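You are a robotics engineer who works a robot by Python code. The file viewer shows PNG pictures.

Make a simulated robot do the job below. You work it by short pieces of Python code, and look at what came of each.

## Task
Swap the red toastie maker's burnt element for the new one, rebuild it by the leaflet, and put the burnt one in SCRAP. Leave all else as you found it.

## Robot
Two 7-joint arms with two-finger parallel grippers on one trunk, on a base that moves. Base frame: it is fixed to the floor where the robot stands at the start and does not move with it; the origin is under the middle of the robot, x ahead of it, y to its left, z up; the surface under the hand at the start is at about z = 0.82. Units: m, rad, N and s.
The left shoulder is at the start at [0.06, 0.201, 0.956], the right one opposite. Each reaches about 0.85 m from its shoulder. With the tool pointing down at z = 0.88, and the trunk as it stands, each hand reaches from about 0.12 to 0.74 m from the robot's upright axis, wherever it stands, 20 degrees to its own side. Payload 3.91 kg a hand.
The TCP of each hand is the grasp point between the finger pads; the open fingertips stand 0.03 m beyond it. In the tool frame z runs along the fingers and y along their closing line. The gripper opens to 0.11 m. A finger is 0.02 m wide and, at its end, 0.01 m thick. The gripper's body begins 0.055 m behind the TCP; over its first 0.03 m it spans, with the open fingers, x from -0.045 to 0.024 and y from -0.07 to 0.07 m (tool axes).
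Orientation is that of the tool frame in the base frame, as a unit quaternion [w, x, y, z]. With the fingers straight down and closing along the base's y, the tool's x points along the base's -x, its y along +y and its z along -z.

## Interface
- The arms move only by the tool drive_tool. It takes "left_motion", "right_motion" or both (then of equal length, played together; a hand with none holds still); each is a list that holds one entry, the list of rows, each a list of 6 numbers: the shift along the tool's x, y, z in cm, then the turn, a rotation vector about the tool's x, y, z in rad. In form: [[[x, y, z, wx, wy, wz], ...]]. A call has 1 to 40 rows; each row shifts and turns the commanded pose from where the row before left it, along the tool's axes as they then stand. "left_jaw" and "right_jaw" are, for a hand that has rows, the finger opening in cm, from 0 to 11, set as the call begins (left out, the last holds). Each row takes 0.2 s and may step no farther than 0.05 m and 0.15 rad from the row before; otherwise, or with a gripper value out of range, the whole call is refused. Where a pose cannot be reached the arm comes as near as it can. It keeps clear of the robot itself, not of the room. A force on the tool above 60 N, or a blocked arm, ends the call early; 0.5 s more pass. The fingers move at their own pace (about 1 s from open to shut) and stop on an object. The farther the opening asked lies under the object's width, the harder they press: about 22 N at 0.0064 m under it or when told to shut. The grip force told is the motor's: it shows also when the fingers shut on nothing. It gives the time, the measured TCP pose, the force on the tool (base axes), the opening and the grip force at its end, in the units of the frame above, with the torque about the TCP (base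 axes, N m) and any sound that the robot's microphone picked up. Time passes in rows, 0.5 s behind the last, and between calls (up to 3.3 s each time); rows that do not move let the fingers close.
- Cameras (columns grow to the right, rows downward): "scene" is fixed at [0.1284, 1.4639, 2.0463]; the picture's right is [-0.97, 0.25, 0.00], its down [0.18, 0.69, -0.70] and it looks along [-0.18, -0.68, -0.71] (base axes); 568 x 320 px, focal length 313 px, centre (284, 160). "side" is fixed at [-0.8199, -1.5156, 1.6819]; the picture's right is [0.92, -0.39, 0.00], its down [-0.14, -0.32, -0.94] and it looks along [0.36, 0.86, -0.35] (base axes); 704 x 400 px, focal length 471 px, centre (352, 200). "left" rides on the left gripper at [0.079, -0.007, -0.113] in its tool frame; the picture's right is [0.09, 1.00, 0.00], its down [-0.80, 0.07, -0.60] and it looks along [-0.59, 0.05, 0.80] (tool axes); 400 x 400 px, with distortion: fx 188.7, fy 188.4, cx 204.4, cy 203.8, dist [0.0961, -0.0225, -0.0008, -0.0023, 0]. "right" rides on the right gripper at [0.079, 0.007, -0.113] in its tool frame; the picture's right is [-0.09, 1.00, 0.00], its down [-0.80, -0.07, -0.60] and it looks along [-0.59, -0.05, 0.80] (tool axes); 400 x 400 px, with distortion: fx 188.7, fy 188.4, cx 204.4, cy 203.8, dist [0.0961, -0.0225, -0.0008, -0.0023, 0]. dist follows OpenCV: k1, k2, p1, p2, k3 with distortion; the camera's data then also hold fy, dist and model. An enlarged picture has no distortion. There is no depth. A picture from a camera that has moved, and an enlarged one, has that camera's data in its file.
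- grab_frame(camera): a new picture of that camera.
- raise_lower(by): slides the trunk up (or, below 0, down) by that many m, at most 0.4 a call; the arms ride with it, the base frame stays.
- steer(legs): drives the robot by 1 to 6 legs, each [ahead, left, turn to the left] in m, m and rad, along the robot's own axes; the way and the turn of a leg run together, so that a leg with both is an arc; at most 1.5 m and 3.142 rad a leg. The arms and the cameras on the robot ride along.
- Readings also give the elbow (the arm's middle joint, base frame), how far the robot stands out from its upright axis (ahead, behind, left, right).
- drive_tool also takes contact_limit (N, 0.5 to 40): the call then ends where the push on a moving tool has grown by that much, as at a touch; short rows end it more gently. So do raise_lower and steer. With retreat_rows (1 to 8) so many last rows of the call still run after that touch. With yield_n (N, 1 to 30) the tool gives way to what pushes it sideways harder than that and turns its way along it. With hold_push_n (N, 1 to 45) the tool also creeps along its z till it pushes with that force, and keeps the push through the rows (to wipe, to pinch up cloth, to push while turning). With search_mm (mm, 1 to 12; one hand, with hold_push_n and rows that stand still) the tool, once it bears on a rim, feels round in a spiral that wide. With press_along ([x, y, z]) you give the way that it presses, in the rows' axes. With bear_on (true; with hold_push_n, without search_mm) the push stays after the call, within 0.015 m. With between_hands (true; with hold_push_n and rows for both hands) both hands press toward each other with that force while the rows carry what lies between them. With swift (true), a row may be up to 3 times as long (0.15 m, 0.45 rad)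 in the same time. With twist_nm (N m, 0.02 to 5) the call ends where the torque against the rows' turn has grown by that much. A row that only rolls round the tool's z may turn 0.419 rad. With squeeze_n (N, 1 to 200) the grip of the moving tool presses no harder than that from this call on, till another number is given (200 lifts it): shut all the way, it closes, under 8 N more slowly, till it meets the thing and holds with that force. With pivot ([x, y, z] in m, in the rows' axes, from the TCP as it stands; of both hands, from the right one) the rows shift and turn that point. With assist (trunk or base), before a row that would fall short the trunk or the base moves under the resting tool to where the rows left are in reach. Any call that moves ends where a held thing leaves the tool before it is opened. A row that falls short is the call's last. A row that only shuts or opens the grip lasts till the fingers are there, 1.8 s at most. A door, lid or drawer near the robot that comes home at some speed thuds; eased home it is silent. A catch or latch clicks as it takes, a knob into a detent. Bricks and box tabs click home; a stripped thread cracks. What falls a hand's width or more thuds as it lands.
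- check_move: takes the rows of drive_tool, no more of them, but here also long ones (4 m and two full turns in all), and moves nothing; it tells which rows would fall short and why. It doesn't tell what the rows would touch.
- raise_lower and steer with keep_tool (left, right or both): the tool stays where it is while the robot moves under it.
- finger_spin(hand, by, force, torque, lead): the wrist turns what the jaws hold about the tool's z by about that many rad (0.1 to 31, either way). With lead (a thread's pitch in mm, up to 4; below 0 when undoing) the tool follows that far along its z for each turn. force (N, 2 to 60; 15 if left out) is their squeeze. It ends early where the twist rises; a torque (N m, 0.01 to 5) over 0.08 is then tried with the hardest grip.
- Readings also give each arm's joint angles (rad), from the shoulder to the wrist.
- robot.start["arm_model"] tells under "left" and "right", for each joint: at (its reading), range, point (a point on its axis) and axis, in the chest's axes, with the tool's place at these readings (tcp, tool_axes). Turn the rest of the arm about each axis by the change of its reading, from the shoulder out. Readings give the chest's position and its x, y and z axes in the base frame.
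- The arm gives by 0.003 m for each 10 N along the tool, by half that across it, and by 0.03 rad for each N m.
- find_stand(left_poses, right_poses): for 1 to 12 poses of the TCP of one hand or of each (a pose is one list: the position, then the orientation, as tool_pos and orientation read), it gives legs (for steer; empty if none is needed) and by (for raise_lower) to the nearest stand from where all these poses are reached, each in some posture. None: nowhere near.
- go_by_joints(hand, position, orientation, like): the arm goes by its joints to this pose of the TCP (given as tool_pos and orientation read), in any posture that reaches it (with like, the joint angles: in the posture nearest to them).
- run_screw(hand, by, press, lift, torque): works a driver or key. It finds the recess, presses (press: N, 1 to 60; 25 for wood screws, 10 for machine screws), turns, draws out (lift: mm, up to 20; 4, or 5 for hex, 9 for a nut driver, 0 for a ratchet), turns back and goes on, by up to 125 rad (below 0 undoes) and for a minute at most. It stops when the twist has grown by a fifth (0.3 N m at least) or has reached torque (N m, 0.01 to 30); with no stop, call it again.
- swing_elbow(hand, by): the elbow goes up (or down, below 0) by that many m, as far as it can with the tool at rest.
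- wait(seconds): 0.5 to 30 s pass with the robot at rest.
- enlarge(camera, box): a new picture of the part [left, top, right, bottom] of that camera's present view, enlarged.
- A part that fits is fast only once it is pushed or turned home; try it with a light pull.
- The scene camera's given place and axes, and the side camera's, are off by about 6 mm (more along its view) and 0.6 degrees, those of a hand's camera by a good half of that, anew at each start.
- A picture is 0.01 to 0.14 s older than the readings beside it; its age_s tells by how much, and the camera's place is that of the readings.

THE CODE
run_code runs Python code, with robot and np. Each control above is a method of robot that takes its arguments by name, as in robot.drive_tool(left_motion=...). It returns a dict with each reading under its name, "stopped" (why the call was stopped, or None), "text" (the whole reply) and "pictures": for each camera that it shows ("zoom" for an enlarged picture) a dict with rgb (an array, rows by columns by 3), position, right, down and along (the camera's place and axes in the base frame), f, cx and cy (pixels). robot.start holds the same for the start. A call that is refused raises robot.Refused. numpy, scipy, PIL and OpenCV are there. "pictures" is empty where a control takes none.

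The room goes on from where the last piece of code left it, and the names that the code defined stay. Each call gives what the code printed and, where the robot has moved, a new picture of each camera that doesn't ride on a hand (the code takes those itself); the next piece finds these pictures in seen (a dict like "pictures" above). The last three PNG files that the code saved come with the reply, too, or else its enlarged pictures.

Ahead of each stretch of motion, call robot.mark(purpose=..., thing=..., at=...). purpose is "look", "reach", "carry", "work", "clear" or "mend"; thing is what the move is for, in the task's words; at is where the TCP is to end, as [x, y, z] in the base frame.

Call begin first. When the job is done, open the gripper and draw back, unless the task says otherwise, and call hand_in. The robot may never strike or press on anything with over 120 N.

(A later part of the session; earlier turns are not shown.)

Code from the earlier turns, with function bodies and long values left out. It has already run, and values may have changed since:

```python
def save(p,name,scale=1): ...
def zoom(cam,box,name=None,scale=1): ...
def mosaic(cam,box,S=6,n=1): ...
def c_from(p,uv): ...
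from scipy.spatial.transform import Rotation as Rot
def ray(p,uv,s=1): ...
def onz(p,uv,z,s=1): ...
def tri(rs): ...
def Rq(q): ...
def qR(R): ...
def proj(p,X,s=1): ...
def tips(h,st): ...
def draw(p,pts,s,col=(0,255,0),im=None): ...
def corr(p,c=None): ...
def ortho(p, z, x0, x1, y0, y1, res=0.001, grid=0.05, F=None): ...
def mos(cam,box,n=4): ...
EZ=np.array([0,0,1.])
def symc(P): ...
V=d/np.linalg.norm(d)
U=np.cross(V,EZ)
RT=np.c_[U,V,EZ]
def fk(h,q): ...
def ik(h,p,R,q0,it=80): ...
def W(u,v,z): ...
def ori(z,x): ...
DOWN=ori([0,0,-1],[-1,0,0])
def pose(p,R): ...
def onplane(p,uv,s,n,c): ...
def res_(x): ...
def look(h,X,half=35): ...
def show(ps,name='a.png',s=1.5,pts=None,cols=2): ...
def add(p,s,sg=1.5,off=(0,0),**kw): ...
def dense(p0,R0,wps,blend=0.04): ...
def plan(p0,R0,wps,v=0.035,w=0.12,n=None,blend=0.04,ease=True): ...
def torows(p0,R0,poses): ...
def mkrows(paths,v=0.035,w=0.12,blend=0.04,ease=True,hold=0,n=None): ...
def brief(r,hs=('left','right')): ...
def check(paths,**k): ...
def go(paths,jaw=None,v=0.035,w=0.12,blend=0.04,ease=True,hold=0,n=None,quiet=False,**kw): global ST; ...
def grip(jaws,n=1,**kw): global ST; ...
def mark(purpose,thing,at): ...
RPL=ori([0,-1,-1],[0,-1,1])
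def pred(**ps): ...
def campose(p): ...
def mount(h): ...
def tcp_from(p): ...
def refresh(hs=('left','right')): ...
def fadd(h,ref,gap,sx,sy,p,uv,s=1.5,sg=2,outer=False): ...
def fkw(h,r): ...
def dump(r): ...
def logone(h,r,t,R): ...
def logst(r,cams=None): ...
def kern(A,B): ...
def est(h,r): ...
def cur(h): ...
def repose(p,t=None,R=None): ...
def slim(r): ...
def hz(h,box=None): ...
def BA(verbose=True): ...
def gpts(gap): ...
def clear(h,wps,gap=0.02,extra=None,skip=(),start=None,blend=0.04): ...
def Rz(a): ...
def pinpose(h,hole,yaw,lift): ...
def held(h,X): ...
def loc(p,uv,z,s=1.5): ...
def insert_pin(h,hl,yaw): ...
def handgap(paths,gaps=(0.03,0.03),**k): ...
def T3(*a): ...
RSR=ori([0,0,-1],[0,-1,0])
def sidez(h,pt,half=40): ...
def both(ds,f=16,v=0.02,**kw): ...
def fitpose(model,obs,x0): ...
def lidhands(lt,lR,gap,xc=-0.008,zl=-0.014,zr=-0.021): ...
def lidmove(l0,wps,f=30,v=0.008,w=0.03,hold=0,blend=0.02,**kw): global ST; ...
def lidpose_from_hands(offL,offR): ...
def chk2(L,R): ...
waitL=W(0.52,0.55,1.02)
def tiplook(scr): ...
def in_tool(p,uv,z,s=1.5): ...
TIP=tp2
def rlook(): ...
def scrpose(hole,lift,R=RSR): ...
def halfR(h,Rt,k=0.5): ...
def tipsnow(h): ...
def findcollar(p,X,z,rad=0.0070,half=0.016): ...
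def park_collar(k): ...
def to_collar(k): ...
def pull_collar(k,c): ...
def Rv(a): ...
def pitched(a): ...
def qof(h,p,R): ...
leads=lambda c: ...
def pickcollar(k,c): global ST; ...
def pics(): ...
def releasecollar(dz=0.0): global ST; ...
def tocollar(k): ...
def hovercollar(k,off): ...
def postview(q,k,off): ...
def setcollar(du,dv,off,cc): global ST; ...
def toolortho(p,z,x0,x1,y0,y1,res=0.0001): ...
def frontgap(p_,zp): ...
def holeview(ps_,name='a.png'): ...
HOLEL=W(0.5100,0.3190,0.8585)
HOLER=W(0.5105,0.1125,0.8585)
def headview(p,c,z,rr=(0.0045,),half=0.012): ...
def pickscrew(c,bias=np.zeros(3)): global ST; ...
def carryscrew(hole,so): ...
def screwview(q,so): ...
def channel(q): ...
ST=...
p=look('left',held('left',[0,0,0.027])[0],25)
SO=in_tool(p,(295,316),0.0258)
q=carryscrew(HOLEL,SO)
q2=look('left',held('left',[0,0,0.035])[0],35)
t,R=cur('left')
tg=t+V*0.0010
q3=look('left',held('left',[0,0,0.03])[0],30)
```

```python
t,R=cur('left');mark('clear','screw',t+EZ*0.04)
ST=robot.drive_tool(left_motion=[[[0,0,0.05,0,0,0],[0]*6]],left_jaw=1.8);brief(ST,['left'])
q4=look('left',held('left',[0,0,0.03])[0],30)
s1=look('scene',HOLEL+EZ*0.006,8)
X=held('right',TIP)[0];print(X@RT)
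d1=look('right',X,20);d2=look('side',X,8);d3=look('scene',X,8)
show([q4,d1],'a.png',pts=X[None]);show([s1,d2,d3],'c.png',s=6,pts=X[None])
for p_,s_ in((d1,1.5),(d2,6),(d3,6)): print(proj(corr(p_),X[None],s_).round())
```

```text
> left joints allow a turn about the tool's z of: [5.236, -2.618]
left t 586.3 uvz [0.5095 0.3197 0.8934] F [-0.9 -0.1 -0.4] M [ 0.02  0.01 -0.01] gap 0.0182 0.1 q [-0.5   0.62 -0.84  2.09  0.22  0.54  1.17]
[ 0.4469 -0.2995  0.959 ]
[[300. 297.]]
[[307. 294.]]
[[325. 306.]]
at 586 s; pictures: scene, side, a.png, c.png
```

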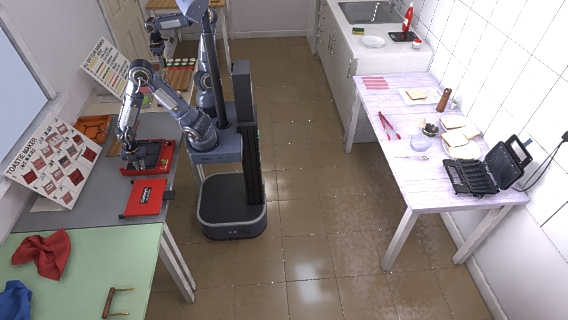

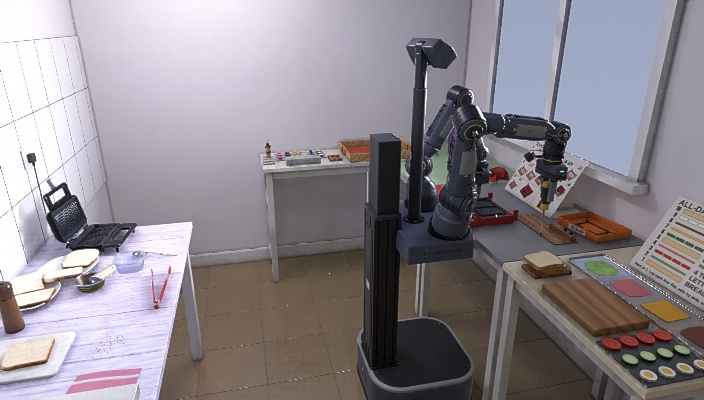

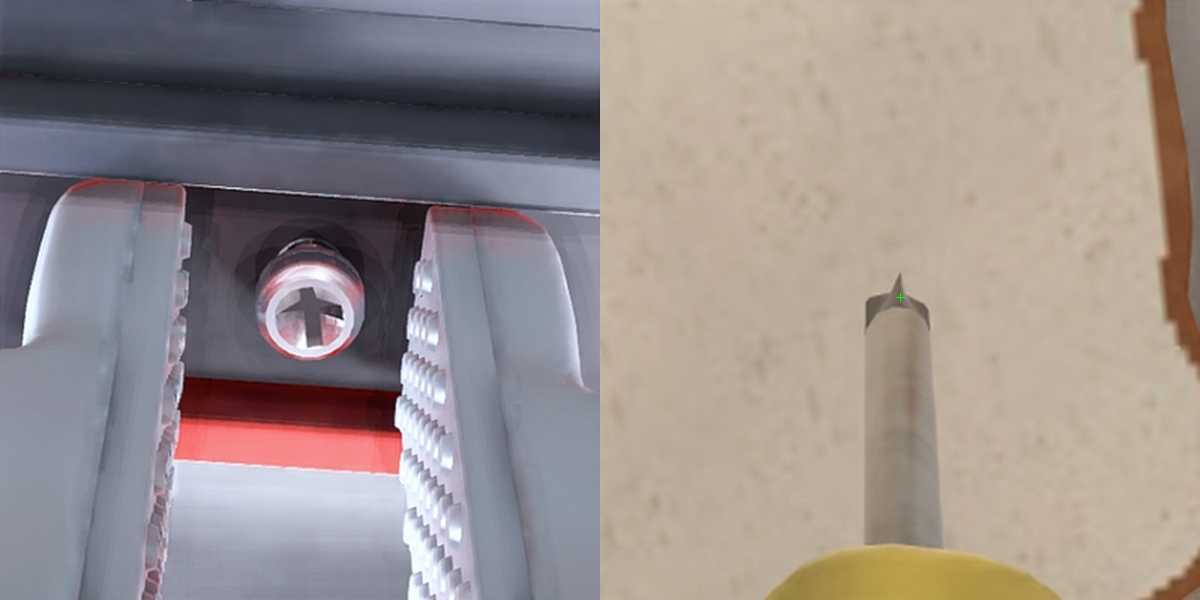

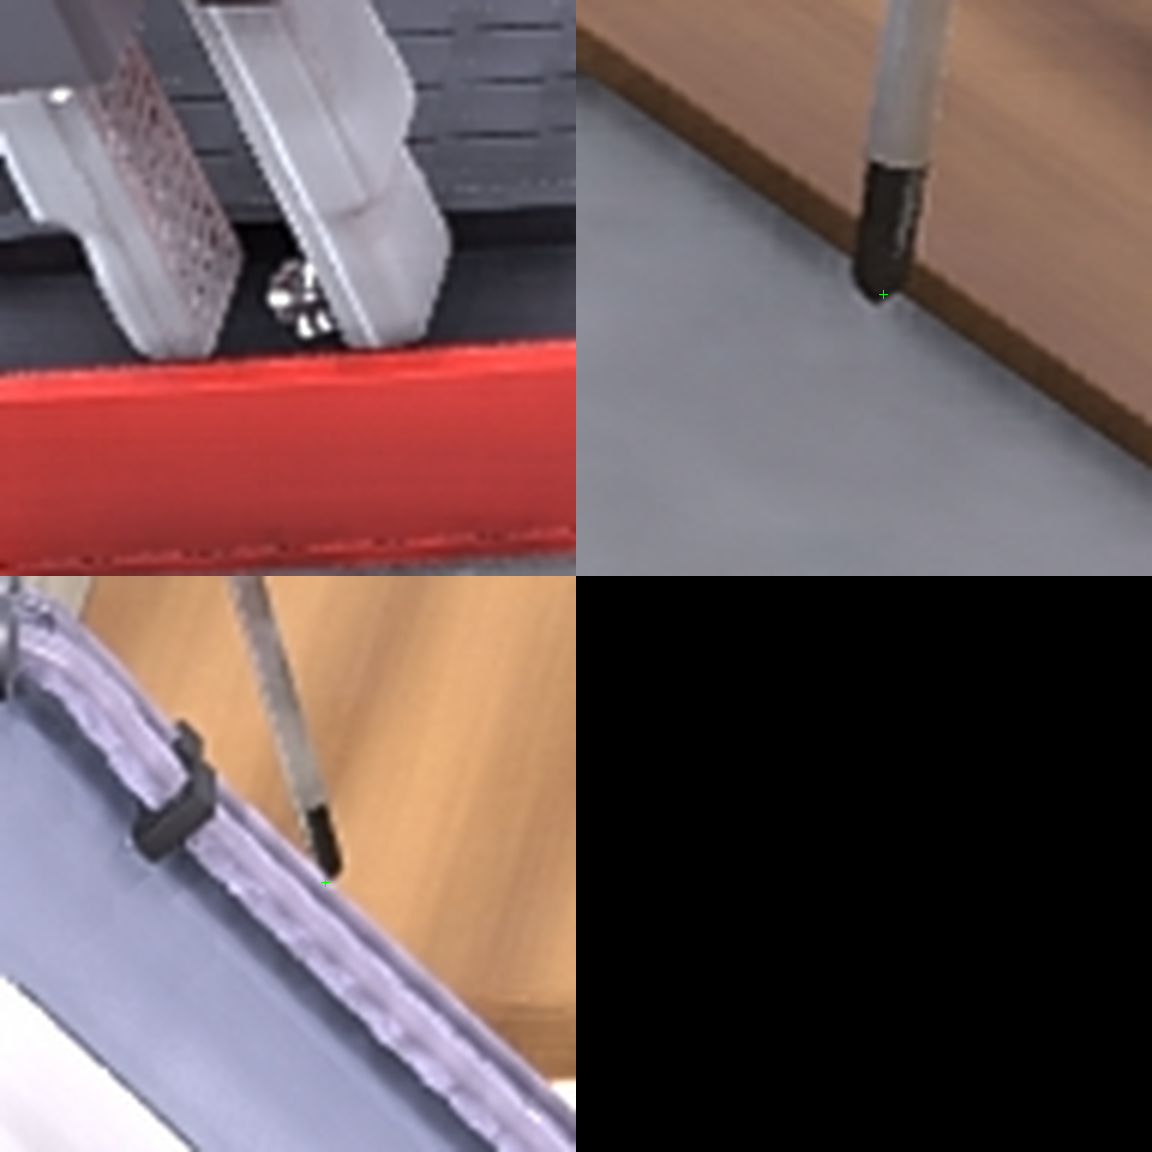

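```python
scrL=loc(q4,(310,317),0.8675);scrR=W(0.5107,0.1128,0.8675);print(scrL@RT)
TIP=np.array([0.0028,0.0002,0.170])
print((RT.T@RPL).round(3))
tl,Rl_=cur('left');tr,Rr0=cur('right');print((RT.T@Rr0).round(3),ST['right_joint angles'])
hr=scrR+EZ*0.009-DOWN@TIP
paths={'left':[(tl+EZ*0.05,RSR,0.02),(W(0.515,0.43,1.0),halfR('left',RPL)),(waitL,RPL)],'right':[(np.r_[hr[:2],1.10],DOWN),(hr,DOWN)]}
check(paths,v=0.03,w=0.12)
handgap(paths)
clear('left',paths['left'],0.02)
for l in ('E1','E2'):
    a_,b_=est('right',globals()[l]['st']);print(a_@RT,(RT.T@b_).round(2),globals()[l]['st']['right_joint angles'])
```

```text
[0.5099 0.3185 0.8675]
[[-0.    -1.    -0.   ]
 [-0.707  0.    -0.707]
 [ 0.707  0.    -0.707]]
[[-1.     0.005  0.002]
 [ 0.005  1.    -0.002]
 [-0.002 -0.002 -1.   ]] [-0.536, -0.178, -0.63, 1.838, -0.459, 1.428, -0.024]
{'left': 18, 'right': 18}
every row is in reach
hand gap mm [462, 436, 400, 364, 345, 343, 342, 344, 348, 354, 361, 362, 356, 351, 352, 352]
left clear mm {('fing', 'tub'): 0}
[0.5079 0.3184 1.0562] [[-0.56  0.83  0.01]
 [ 0.83  0.56  0.  ]
 [ 0.    0.01 -1.  ]] [-1.129, 1.143, -0.302, 0.869, 0.075, 1.431, 1.918]
[0.5104 0.1133 1.0364] [[-0.66  0.75  0.01]
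 [ 0.75  0.66 -0.01]
 [-0.01  0.   -1.  ]] [-0.939, 0.654, -0.248, 1.644, -0.14, 1.094, 1.641]
at 586 s; pictures: scene, side
```

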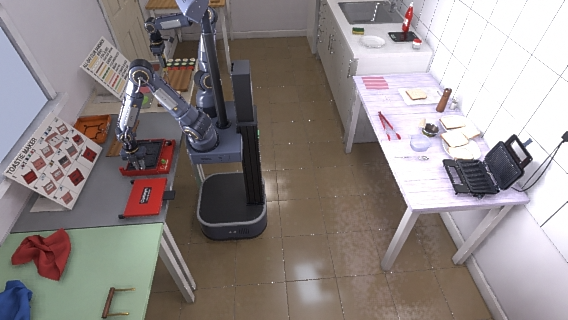

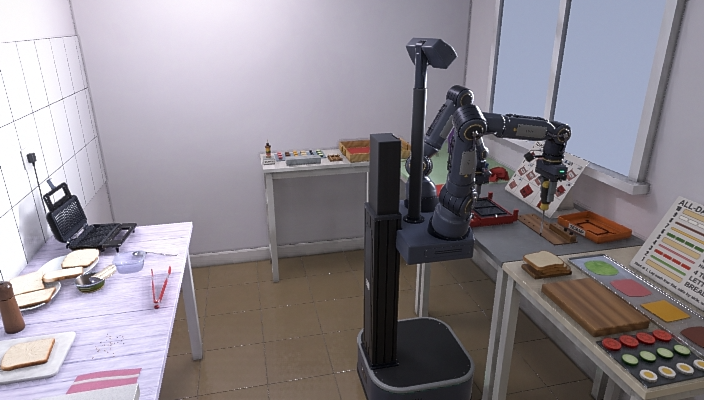

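```python
mark('reach','screw',hr)
go(paths,v=0.03,w=0.12,hold=1)
E2,E3,E4=rlook()
E1=look('left',scrR+EZ*0.006,20)
pts=np.vstack([held('right',[TIP]),[scrR]])
show([E2,E1],'a.png',pts=pts)
for p_,s_ in ((E2,1.5),(E1,1.5),(E3,4),(E4,4)): print(proj(corr(p_),pts,s_).round().tolist())
```

```text
> left joints allow a turn about the tool's z of: [3.84, -2.618]
  > right joints allow a turn about the tool's z of: [3.142, -4.538]
left t 591.0 uvz [0.5182 0.5506 1.0201] F [0.9 0.8 0.3] M [ 0.01 -0.01  0.  ] gap 0.0182 0.1 q [ 0.49  0.69 -0.72  1.1   0.63  1.88  0.48]
right t 591.0 uvz [0.5125 0.1116 1.0462] F [-0.5  0.4  0.1] M [-0.02 -0.03 -0.01] gap 0.0291 22.8 q [-0.91  0.63 -0.21  1.62 -0.15  1.13  0.8 ]
   err mm [-0.2 -0.4 -1.3] mrad [ 2.4  1.5 -4.8]
   err mm [-1.3 -1.5  0.7] mrad [2.7 0.1 2.7]
[[294.0, 294.0], [300.0, 286.0]]
[[314.0, -692.0], [290.0, -572.0]]
[[303.0, 295.0], [309.0, 330.0]]
[[288.0, 284.0], [286.0, 330.0]]
at 591 s; pictures: scene, side, b.png, a.png
```

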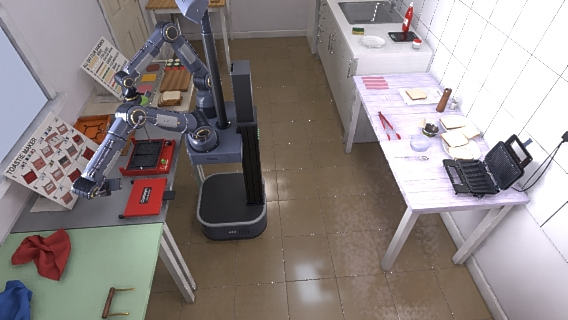

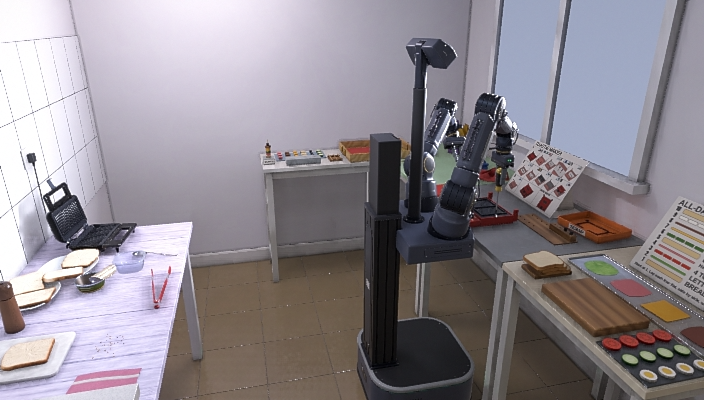

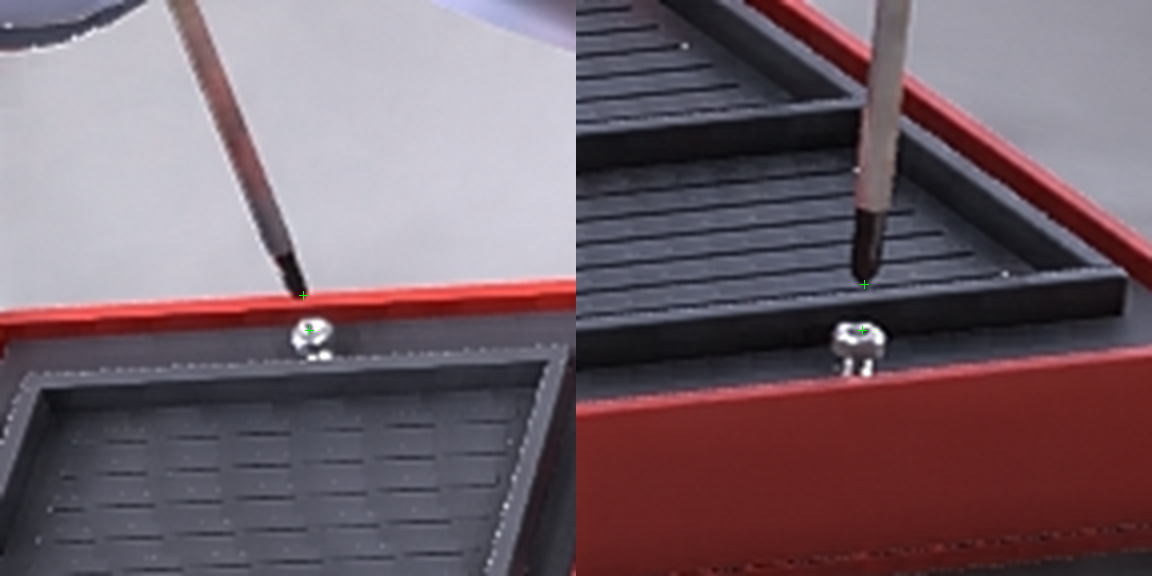

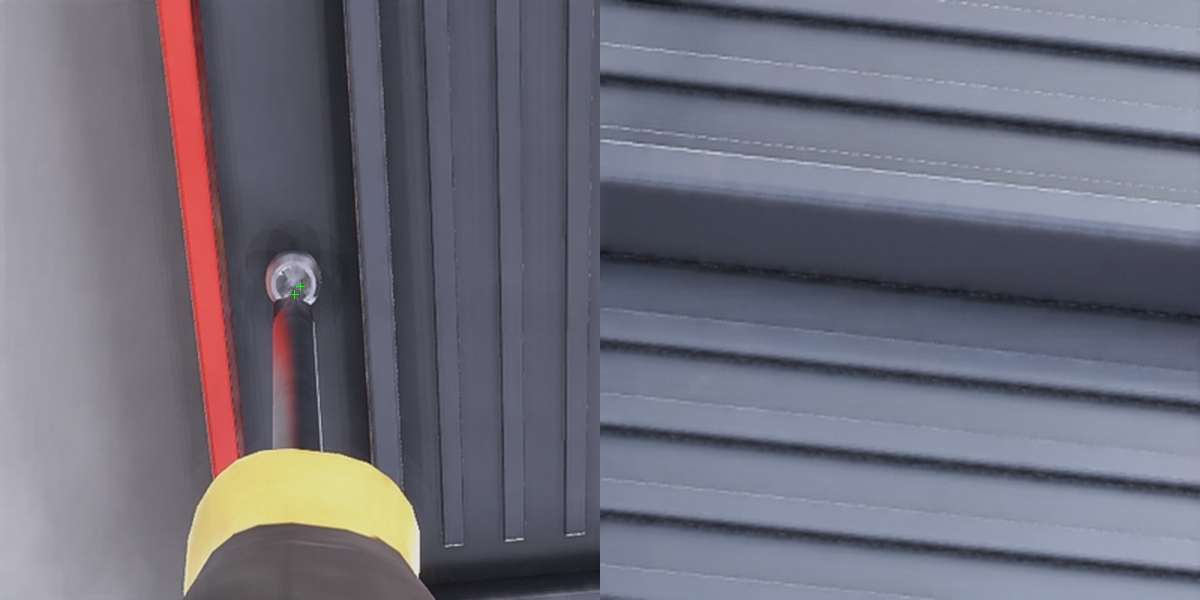

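```python
a_,e=T3((E3,(300,296),4),(E4,(288,283),4));b_,e2=T3((E3,(311,329),4),(E4,(282,331),4));print(a_,e,b_,e2,(b_-a_)*1000)
tp=held('right',TIP)[0]
for dz in (0.009,0.010): print((loc(E2,(293,283),tp[2]-dz)-tp)@RT*1000)
```

```text
[0.5098 0.1123 0.8773] [np.float64(0.2), np.float64(0.2)] [0.5101 0.1129 0.8675] [np.float64(0.3), np.float64(0.3)] [ 0.276   0.5252 -9.8442]
[ 0.5957 -0.0565 -9.    ]
[  0.8529  -0.0686 -10.    ]
at 591 s; pictures: none, as the robot has not moved
```

```python
t,R=cur('right')
go({'right':[(t+U*0.0004+V*0.0002-EZ*0.0045,None)]},n=2,ease=False)
mark('work','screw',t-EZ*0.016)
ST=robot.run_screw(hand='right',by=40,press=10,lift=4);brief(ST,['right'])
E2,E3,E4=rlook()
```

```text
> right joints allow a turn about the tool's z of: [3.142, -4.363]
right t 591.8 uvz [0.5139 0.1108 1.0416] F [ 0.  -0.2 -1.6] M [-0.02  0.02  0.02] gap 0.0291 22.2 q [-0.9   0.64 -0.21  1.63 -0.15  1.12  0.8 ]
   err mm [ 1.  -0.5 -0.2] mrad 
  > turned: 14.975
right t 644.2 uvz [0.5086 0.1128 1.0374] F [ 0.4 -0.2 -0.6] M [ 0.01 -0.01 -0.01] gap 0.0291 21.8 q [-1.32  0.81 -0.83  1.64  0.3   1.14  2.76]
at 644 s; pictures: scene, side, a.png, b.png
```

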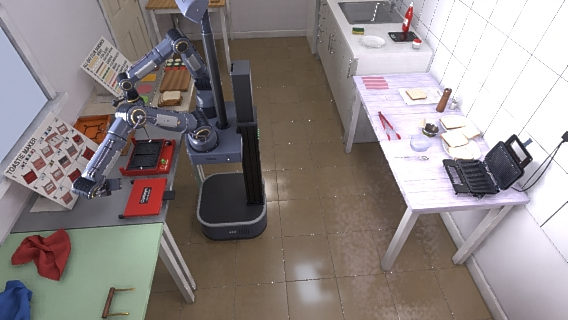

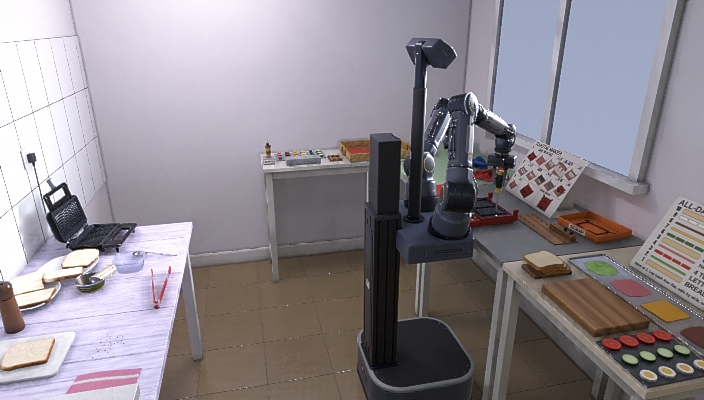

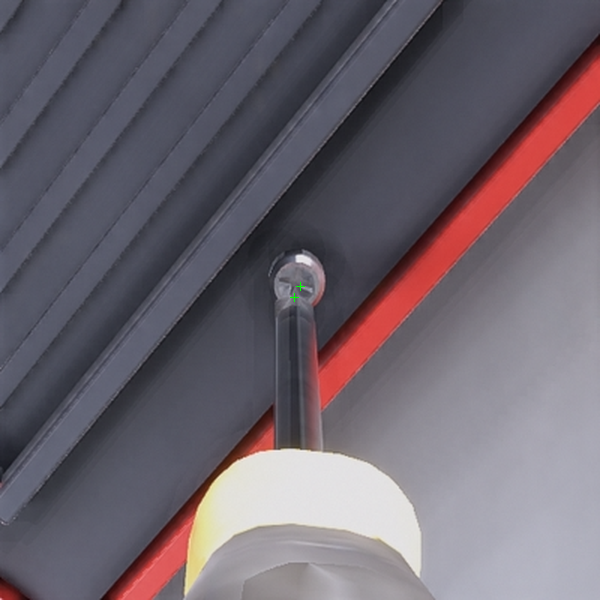

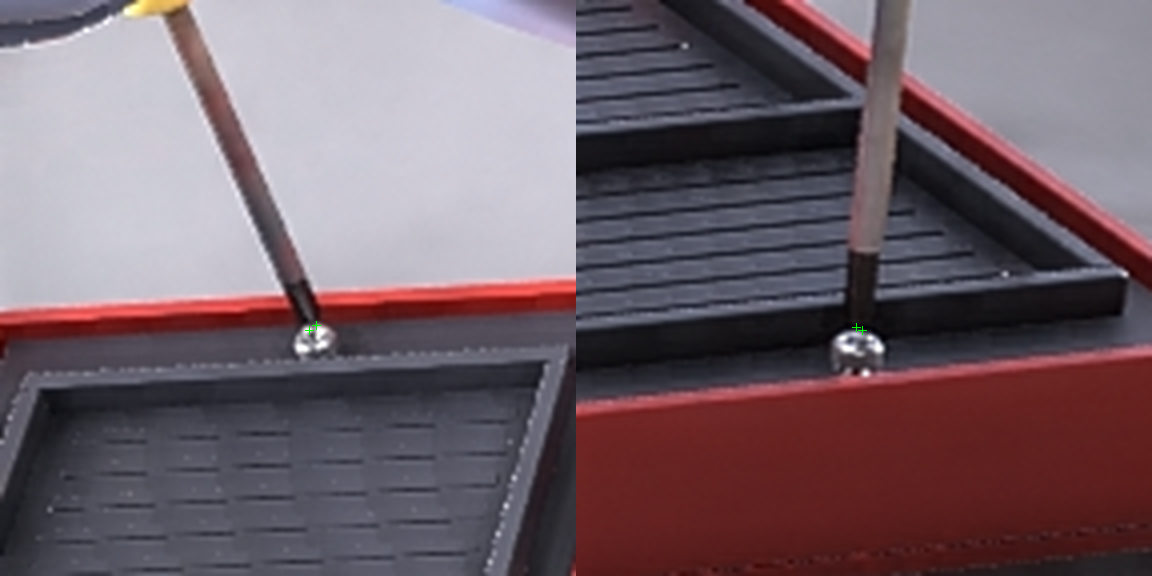

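```python
print(ST['text'][:600])
ST=robot.run_screw(hand='right',by=30,press=10,lift=4);brief(ST,['right'])
E2,E3,E4=rlook()
```

```text
t: 644.2
left_tool_pos: [0.6061, 0.4518, 1.0191]
left_orientation: [-0.293, -0.593, 0.709, -0.244]
left_ft_force: [-0.4, 0.4, 0.4]
left_moment: [-0.03, 0.02, 0.01]
left_finger_gap: 0.0182
left_finger_force: 0.1
left_joint angles: [0.487, 0.689, -0.719, 1.105, 0.625, 1.876, 0.473]
left_elbow: [0.4496, 0.3663, 1.286]
right_tool_pos: [0.5205, 0.0227, 1.0374]
right_orientation: [0.005, 0.948, 0.317, -0.007]
right_ft_force: [0.4, -0.3, -0.6]
right_moment: [0.01, -0.01, -0.01]
right_finger_gap: 0.0291
right_finger_force: 21.8
right_joint angles: [-1.316, 0.808, -0.834, 1.635, 0.298, 1.143, 2.759]
ri
STOPPED: the twist has grown
  > turned: 16.982
right t 691.2 uvz [0.5103 0.1128 1.0299] F [ 0.3 -0.5 -1.6] M [ 0.08 -0.02  0.02] gap 0.0291 22.0 q [-0.92  0.65 -0.22  1.66 -0.16  1.08  1.01]
at 691 s; pictures: scene, side, a.png, b.png
```

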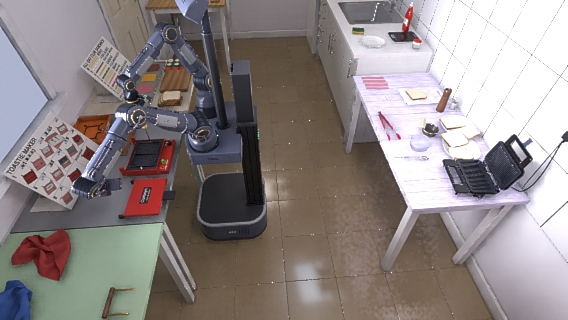

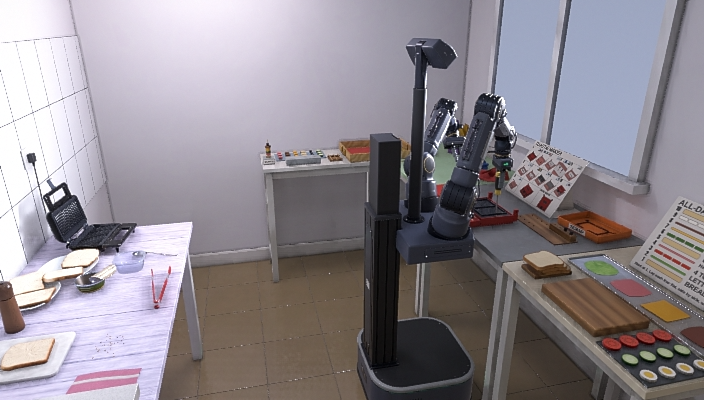

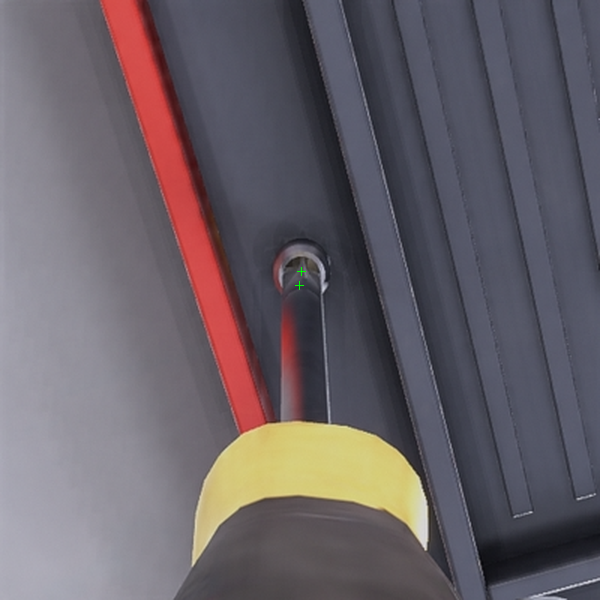

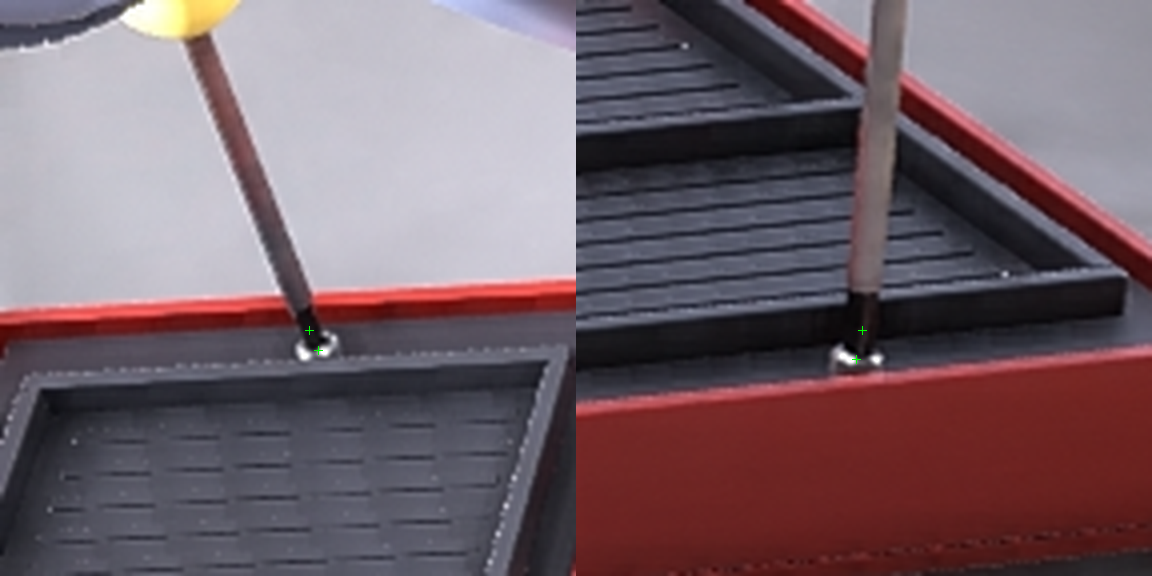

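```python
t,R=cur('right')
xh=R[:,0].copy();xh[2]=0;Rv2=ori(-EZ,xh/np.linalg.norm(xh))
print(np.degrees(Rot.from_matrix(Rv2@R.T).magnitude()))
hl=scrL+EZ*0.008-Rv2@TIP
mark('reach','screw',hl)
paths={'right':[(t+EZ*0.035,Rv2,0.02),(np.r_[hl[:2],t[2]+0.04],Rv2,0.02),(hl,Rv2)]}
handgap(paths)
go(paths,v=0.025,hold=2)
E1,E2,E3=tiplook(scrL)
s1=look('scene',HOLER+EZ*0.006,8);s2=look('side',HOLER+EZ*0.006,8);show([s1,s2],'c.png',s=6,pts=False)
```

```text
10.046408656323884
hand gap mm [346, 350, 336, 304, 272, 238, 204, 170, 157, 158]
  > left_mean force: [-0.1, 0.07, -0.06]
  > right_mean force: [-0.07, 0.62, -1.31]
  > right joints allow a turn about the tool's z of: [1.92, -4.712]
right t 694.2 uvz [0.5116 0.3161 1.0445] F [ 0.5  0.5 -0.3] M [-0.02 -0.    0.  ] gap 0.0291 22.2 q [-1.07  1.15 -0.18  0.87 -0.03  1.42  1.35]
   err mm [-0.9 -0.5 -0.6] mrad [-1.2  1.3 -1.3]
[[306.0, 294.0], [325.0, 138.0], [295.0, 331.0]]
[[293.0, 289.0], [294.0, 346.0], [299.0, 281.0]]
[[315.0, 301.0], [268.0, 204.0], [320.0, 328.0]]
at 694 s; pictures: scene, side, a.png, b.png, c.png
```

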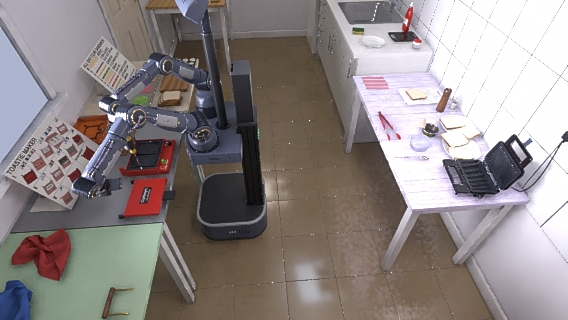

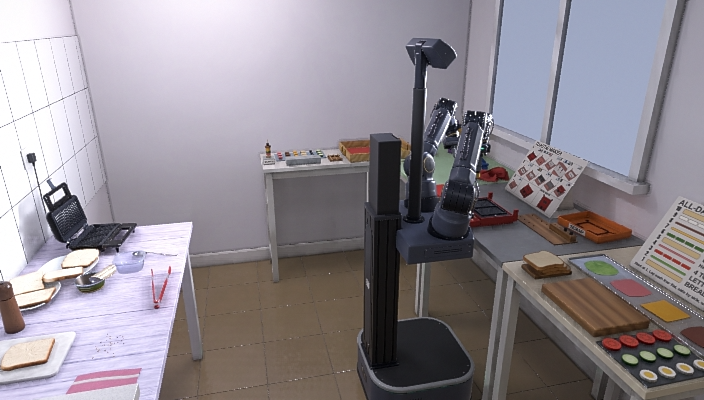

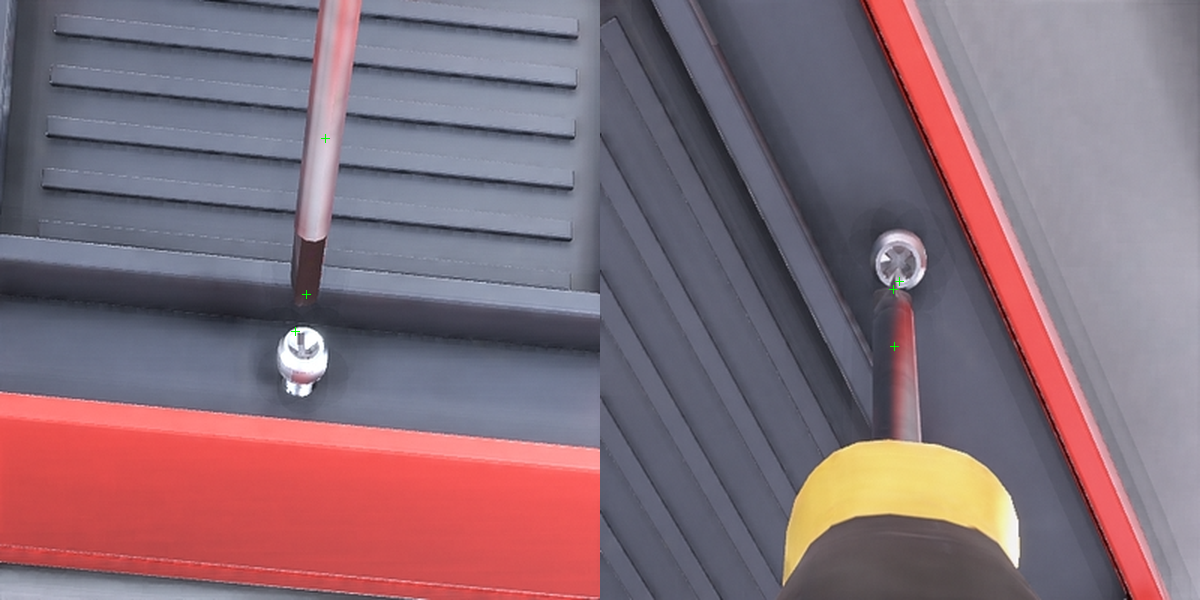

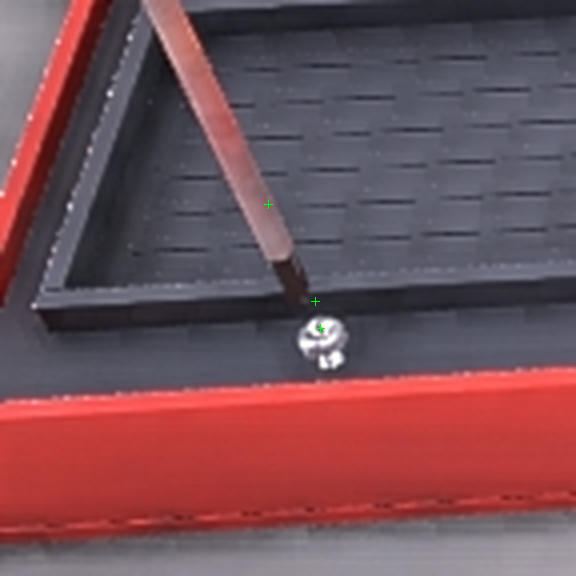

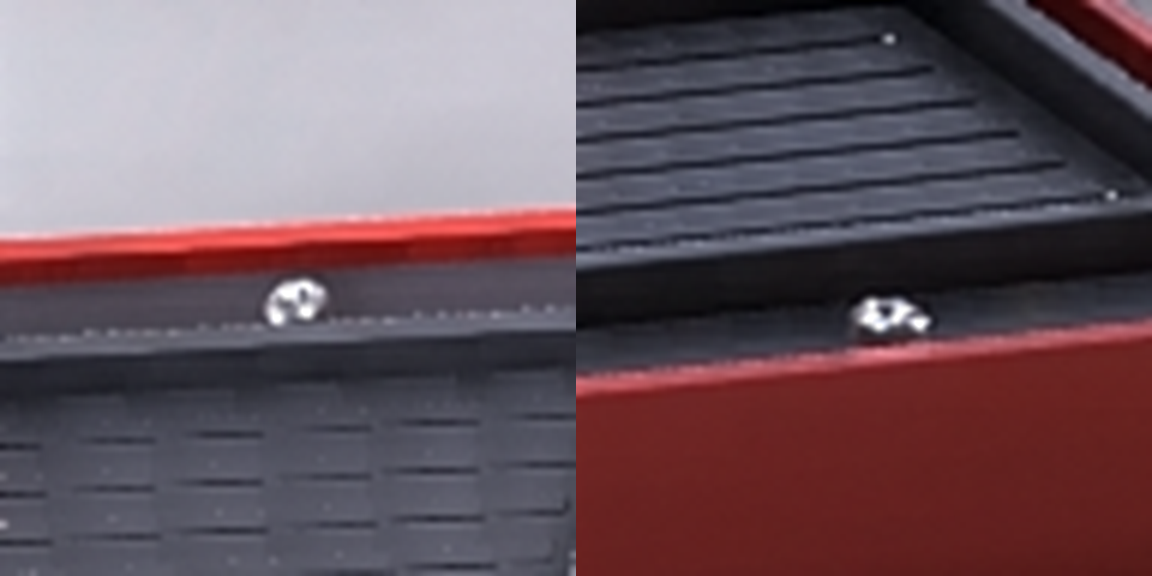

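```python
a_,e=T3((E1,(305,305),1.5),(E2,(294,288),1.5));b_,e2=T3((E1,(303,343),1.5),(E2,(299,265),1.5));print(a_,e,b_,e2,(b_-a_)*1000)
a_,e=T3((E3,(306,304),4),(E2,(294,288),1.5));b_,e2=T3((E3,(321,331),4),(E2,(299,265),1.5));print(a_,e,b_,e2,(b_-a_)*1000)
print(T3((s1,(294,296),6),(s2,(316,311),6)))
```

```text
[0.509  0.3179 0.8728] [np.float64(0.3), np.float64(0.3)] [0.5082 0.3193 0.8657] [np.float64(0.1), np.float64(0.1)] [-0.7743  1.3823 -7.0597]
[0.5096 0.3183 0.8748] [np.float64(0.9), np.float64(0.9)] [0.5084 0.3198 0.8679] [np.float64(0.8), np.float64(0.8)] [-1.2104  1.5066 -6.9255]
(array([0.5104, 0.1125, 0.8635]), [np.float64(0.2), np.float64(0.2)])
at 694 s; pictures: none, as the robot has not moved
```

```python
t,R=cur('right')
go({'right':[(t-U*0.001+V*0.0012-EZ*0.002,None)]},n=2,ease=False)
mark('work','screw',t-EZ*0.014)
ST=robot.run_screw(hand='right',by=40,press=10,lift=4);brief(ST,['right'])
E1,E2,E3=tiplook(scrL)
```

```text
> right joints allow a turn about the tool's z of: [1.92, -4.712]
right t 694.9 uvz [0.5134 0.3183 1.0429] F [ 0.3  0.2 -0.9] M [ 0.02 -0.04 -0.01] gap 0.0291 22.3 q [-1.07  1.15 -0.18  0.87 -0.03  1.42  1.35]
   err mm [ 0.5  0.6 -0. ] mrad 
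  > turned: 12.322
right t 749.1 uvz [0.5091 0.3191 1.038 ] F [ 1.2  0.1 -0.9] M [ 0.01 -0.01  0.03] gap 0.0291 21.9 q [-1.18  1.2  -0.45  0.87  0.2   1.43  2.4 ]
[[308.0, 330.0], [327.0, 186.0], [296.0, 331.0]]
[[285.0, 282.0], [287.0, 339.0], [299.0, 280.0]]
[[331.0, 326.0], [284.0, 231.0], [320.0, 328.0]]
at 749 s; pictures: scene, side, a.png, b.png
```

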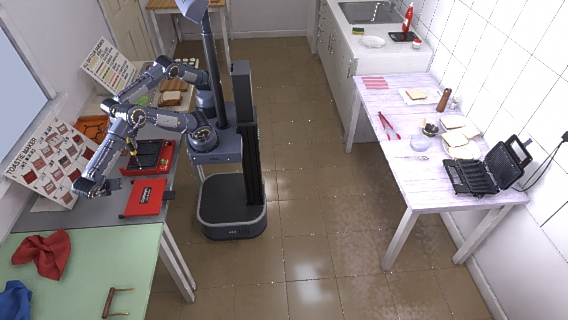

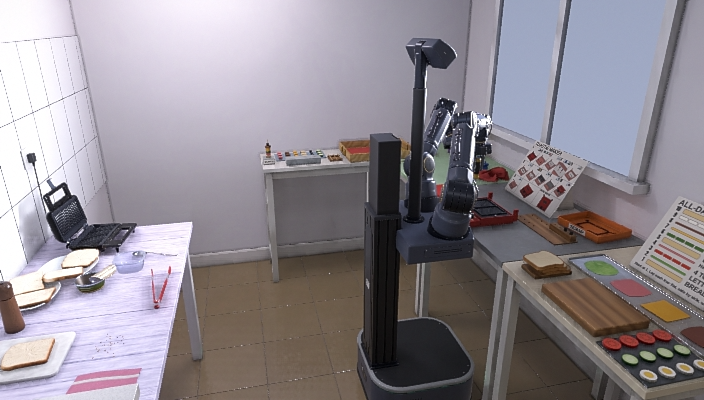

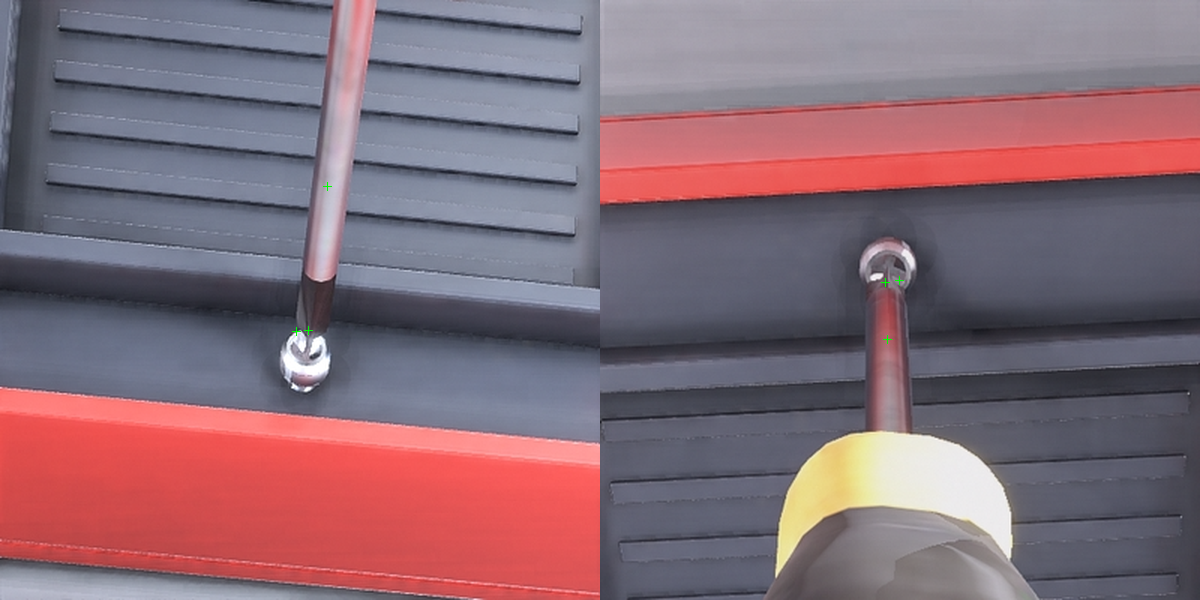

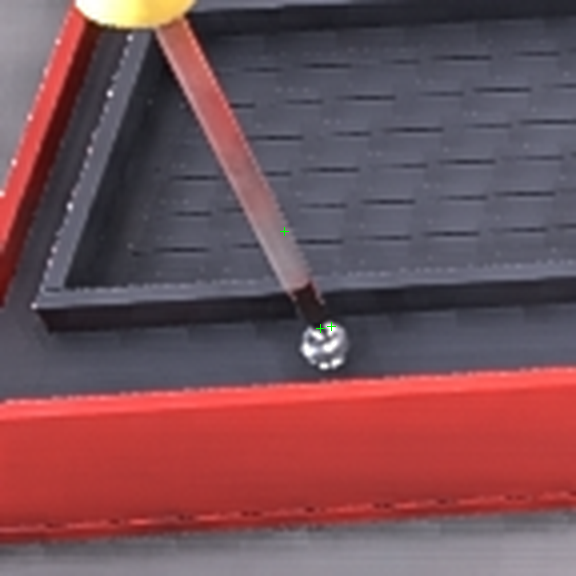

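```python
ST=robot.run_screw(hand='right',by=30,press=10,lift=4);brief(ST,['right'])
E1,E2,E3=tiplook(scrL)
```

```text
> turned: 19.024
right t 798.0 uvz [0.5103 0.3175 1.0368] F [ 0.4 -0.1 -0.7] M [ 0.   -0.01  0.01] gap 0.0291 22.0 q [-1.16  1.19 -0.41  0.88  0.17  1.42  2.14]
[[304.0, 334.0], [322.0, 190.0], [296.0, 331.0]]
[[288.0, 281.0], [290.0, 339.0], [299.0, 279.0]]
[[331.0, 329.0], [285.0, 234.0], [320.0, 328.0]]
at 798 s; pictures: scene, side, a.png, b.png
```

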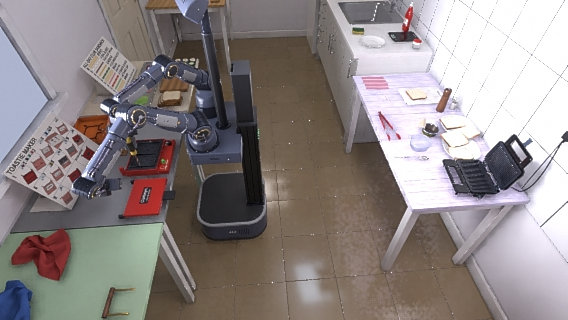

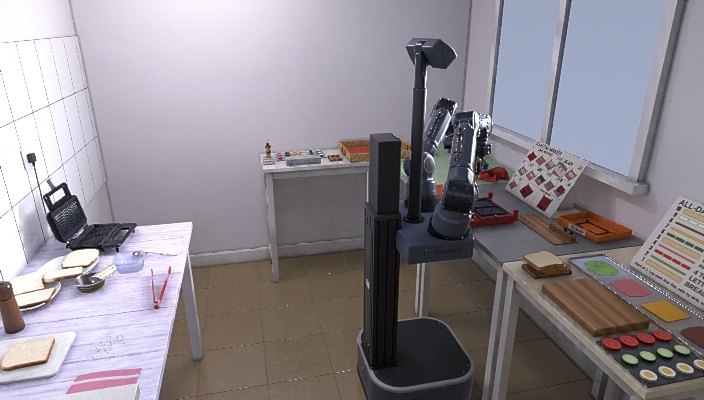

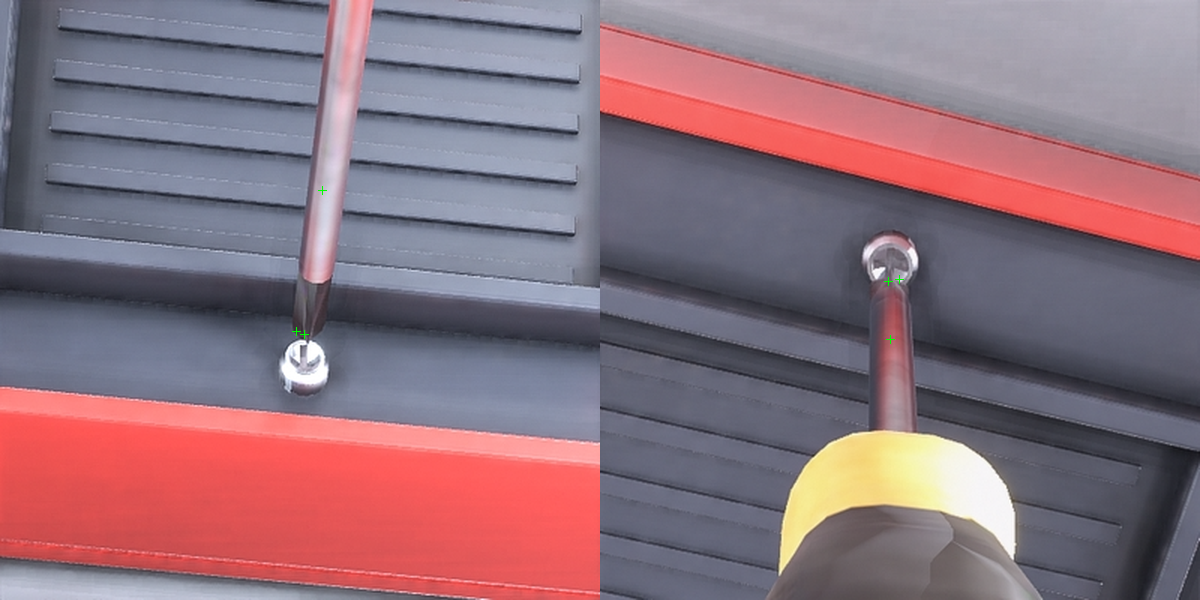

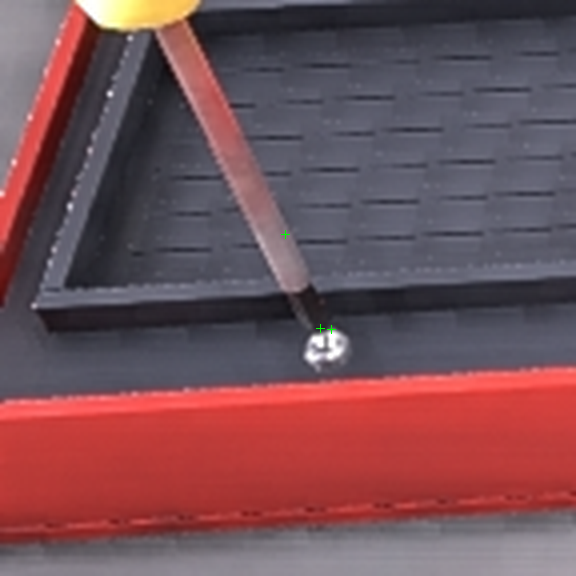

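```python
ST=robot.run_screw(hand='right',by=12,press=10,lift=4);brief(ST,['right'])
E1,E2,E3=tiplook(scrL)
```

```text
STOPPED: the twist has grown
  > turned: 0.541
right t 805.9 uvz [0.5102 0.3187 1.0305] F [-0.3  0.5 -0.7] M [-0.02  0.03  0.  ] gap 0.0291 22.1 q [-0.85  1.18  0.34  0.89 -0.48  1.44 -1.49]
[[300.0, 367.0], [315.0, 225.0], [295.0, 331.0]]
[[301.0, 277.0], [303.0, 334.0], [299.0, 279.0]]
[[339.0, 352.0], [290.0, 256.0], [320.0, 328.0]]
at 806 s; pictures: scene, side, a.png, b.png
```

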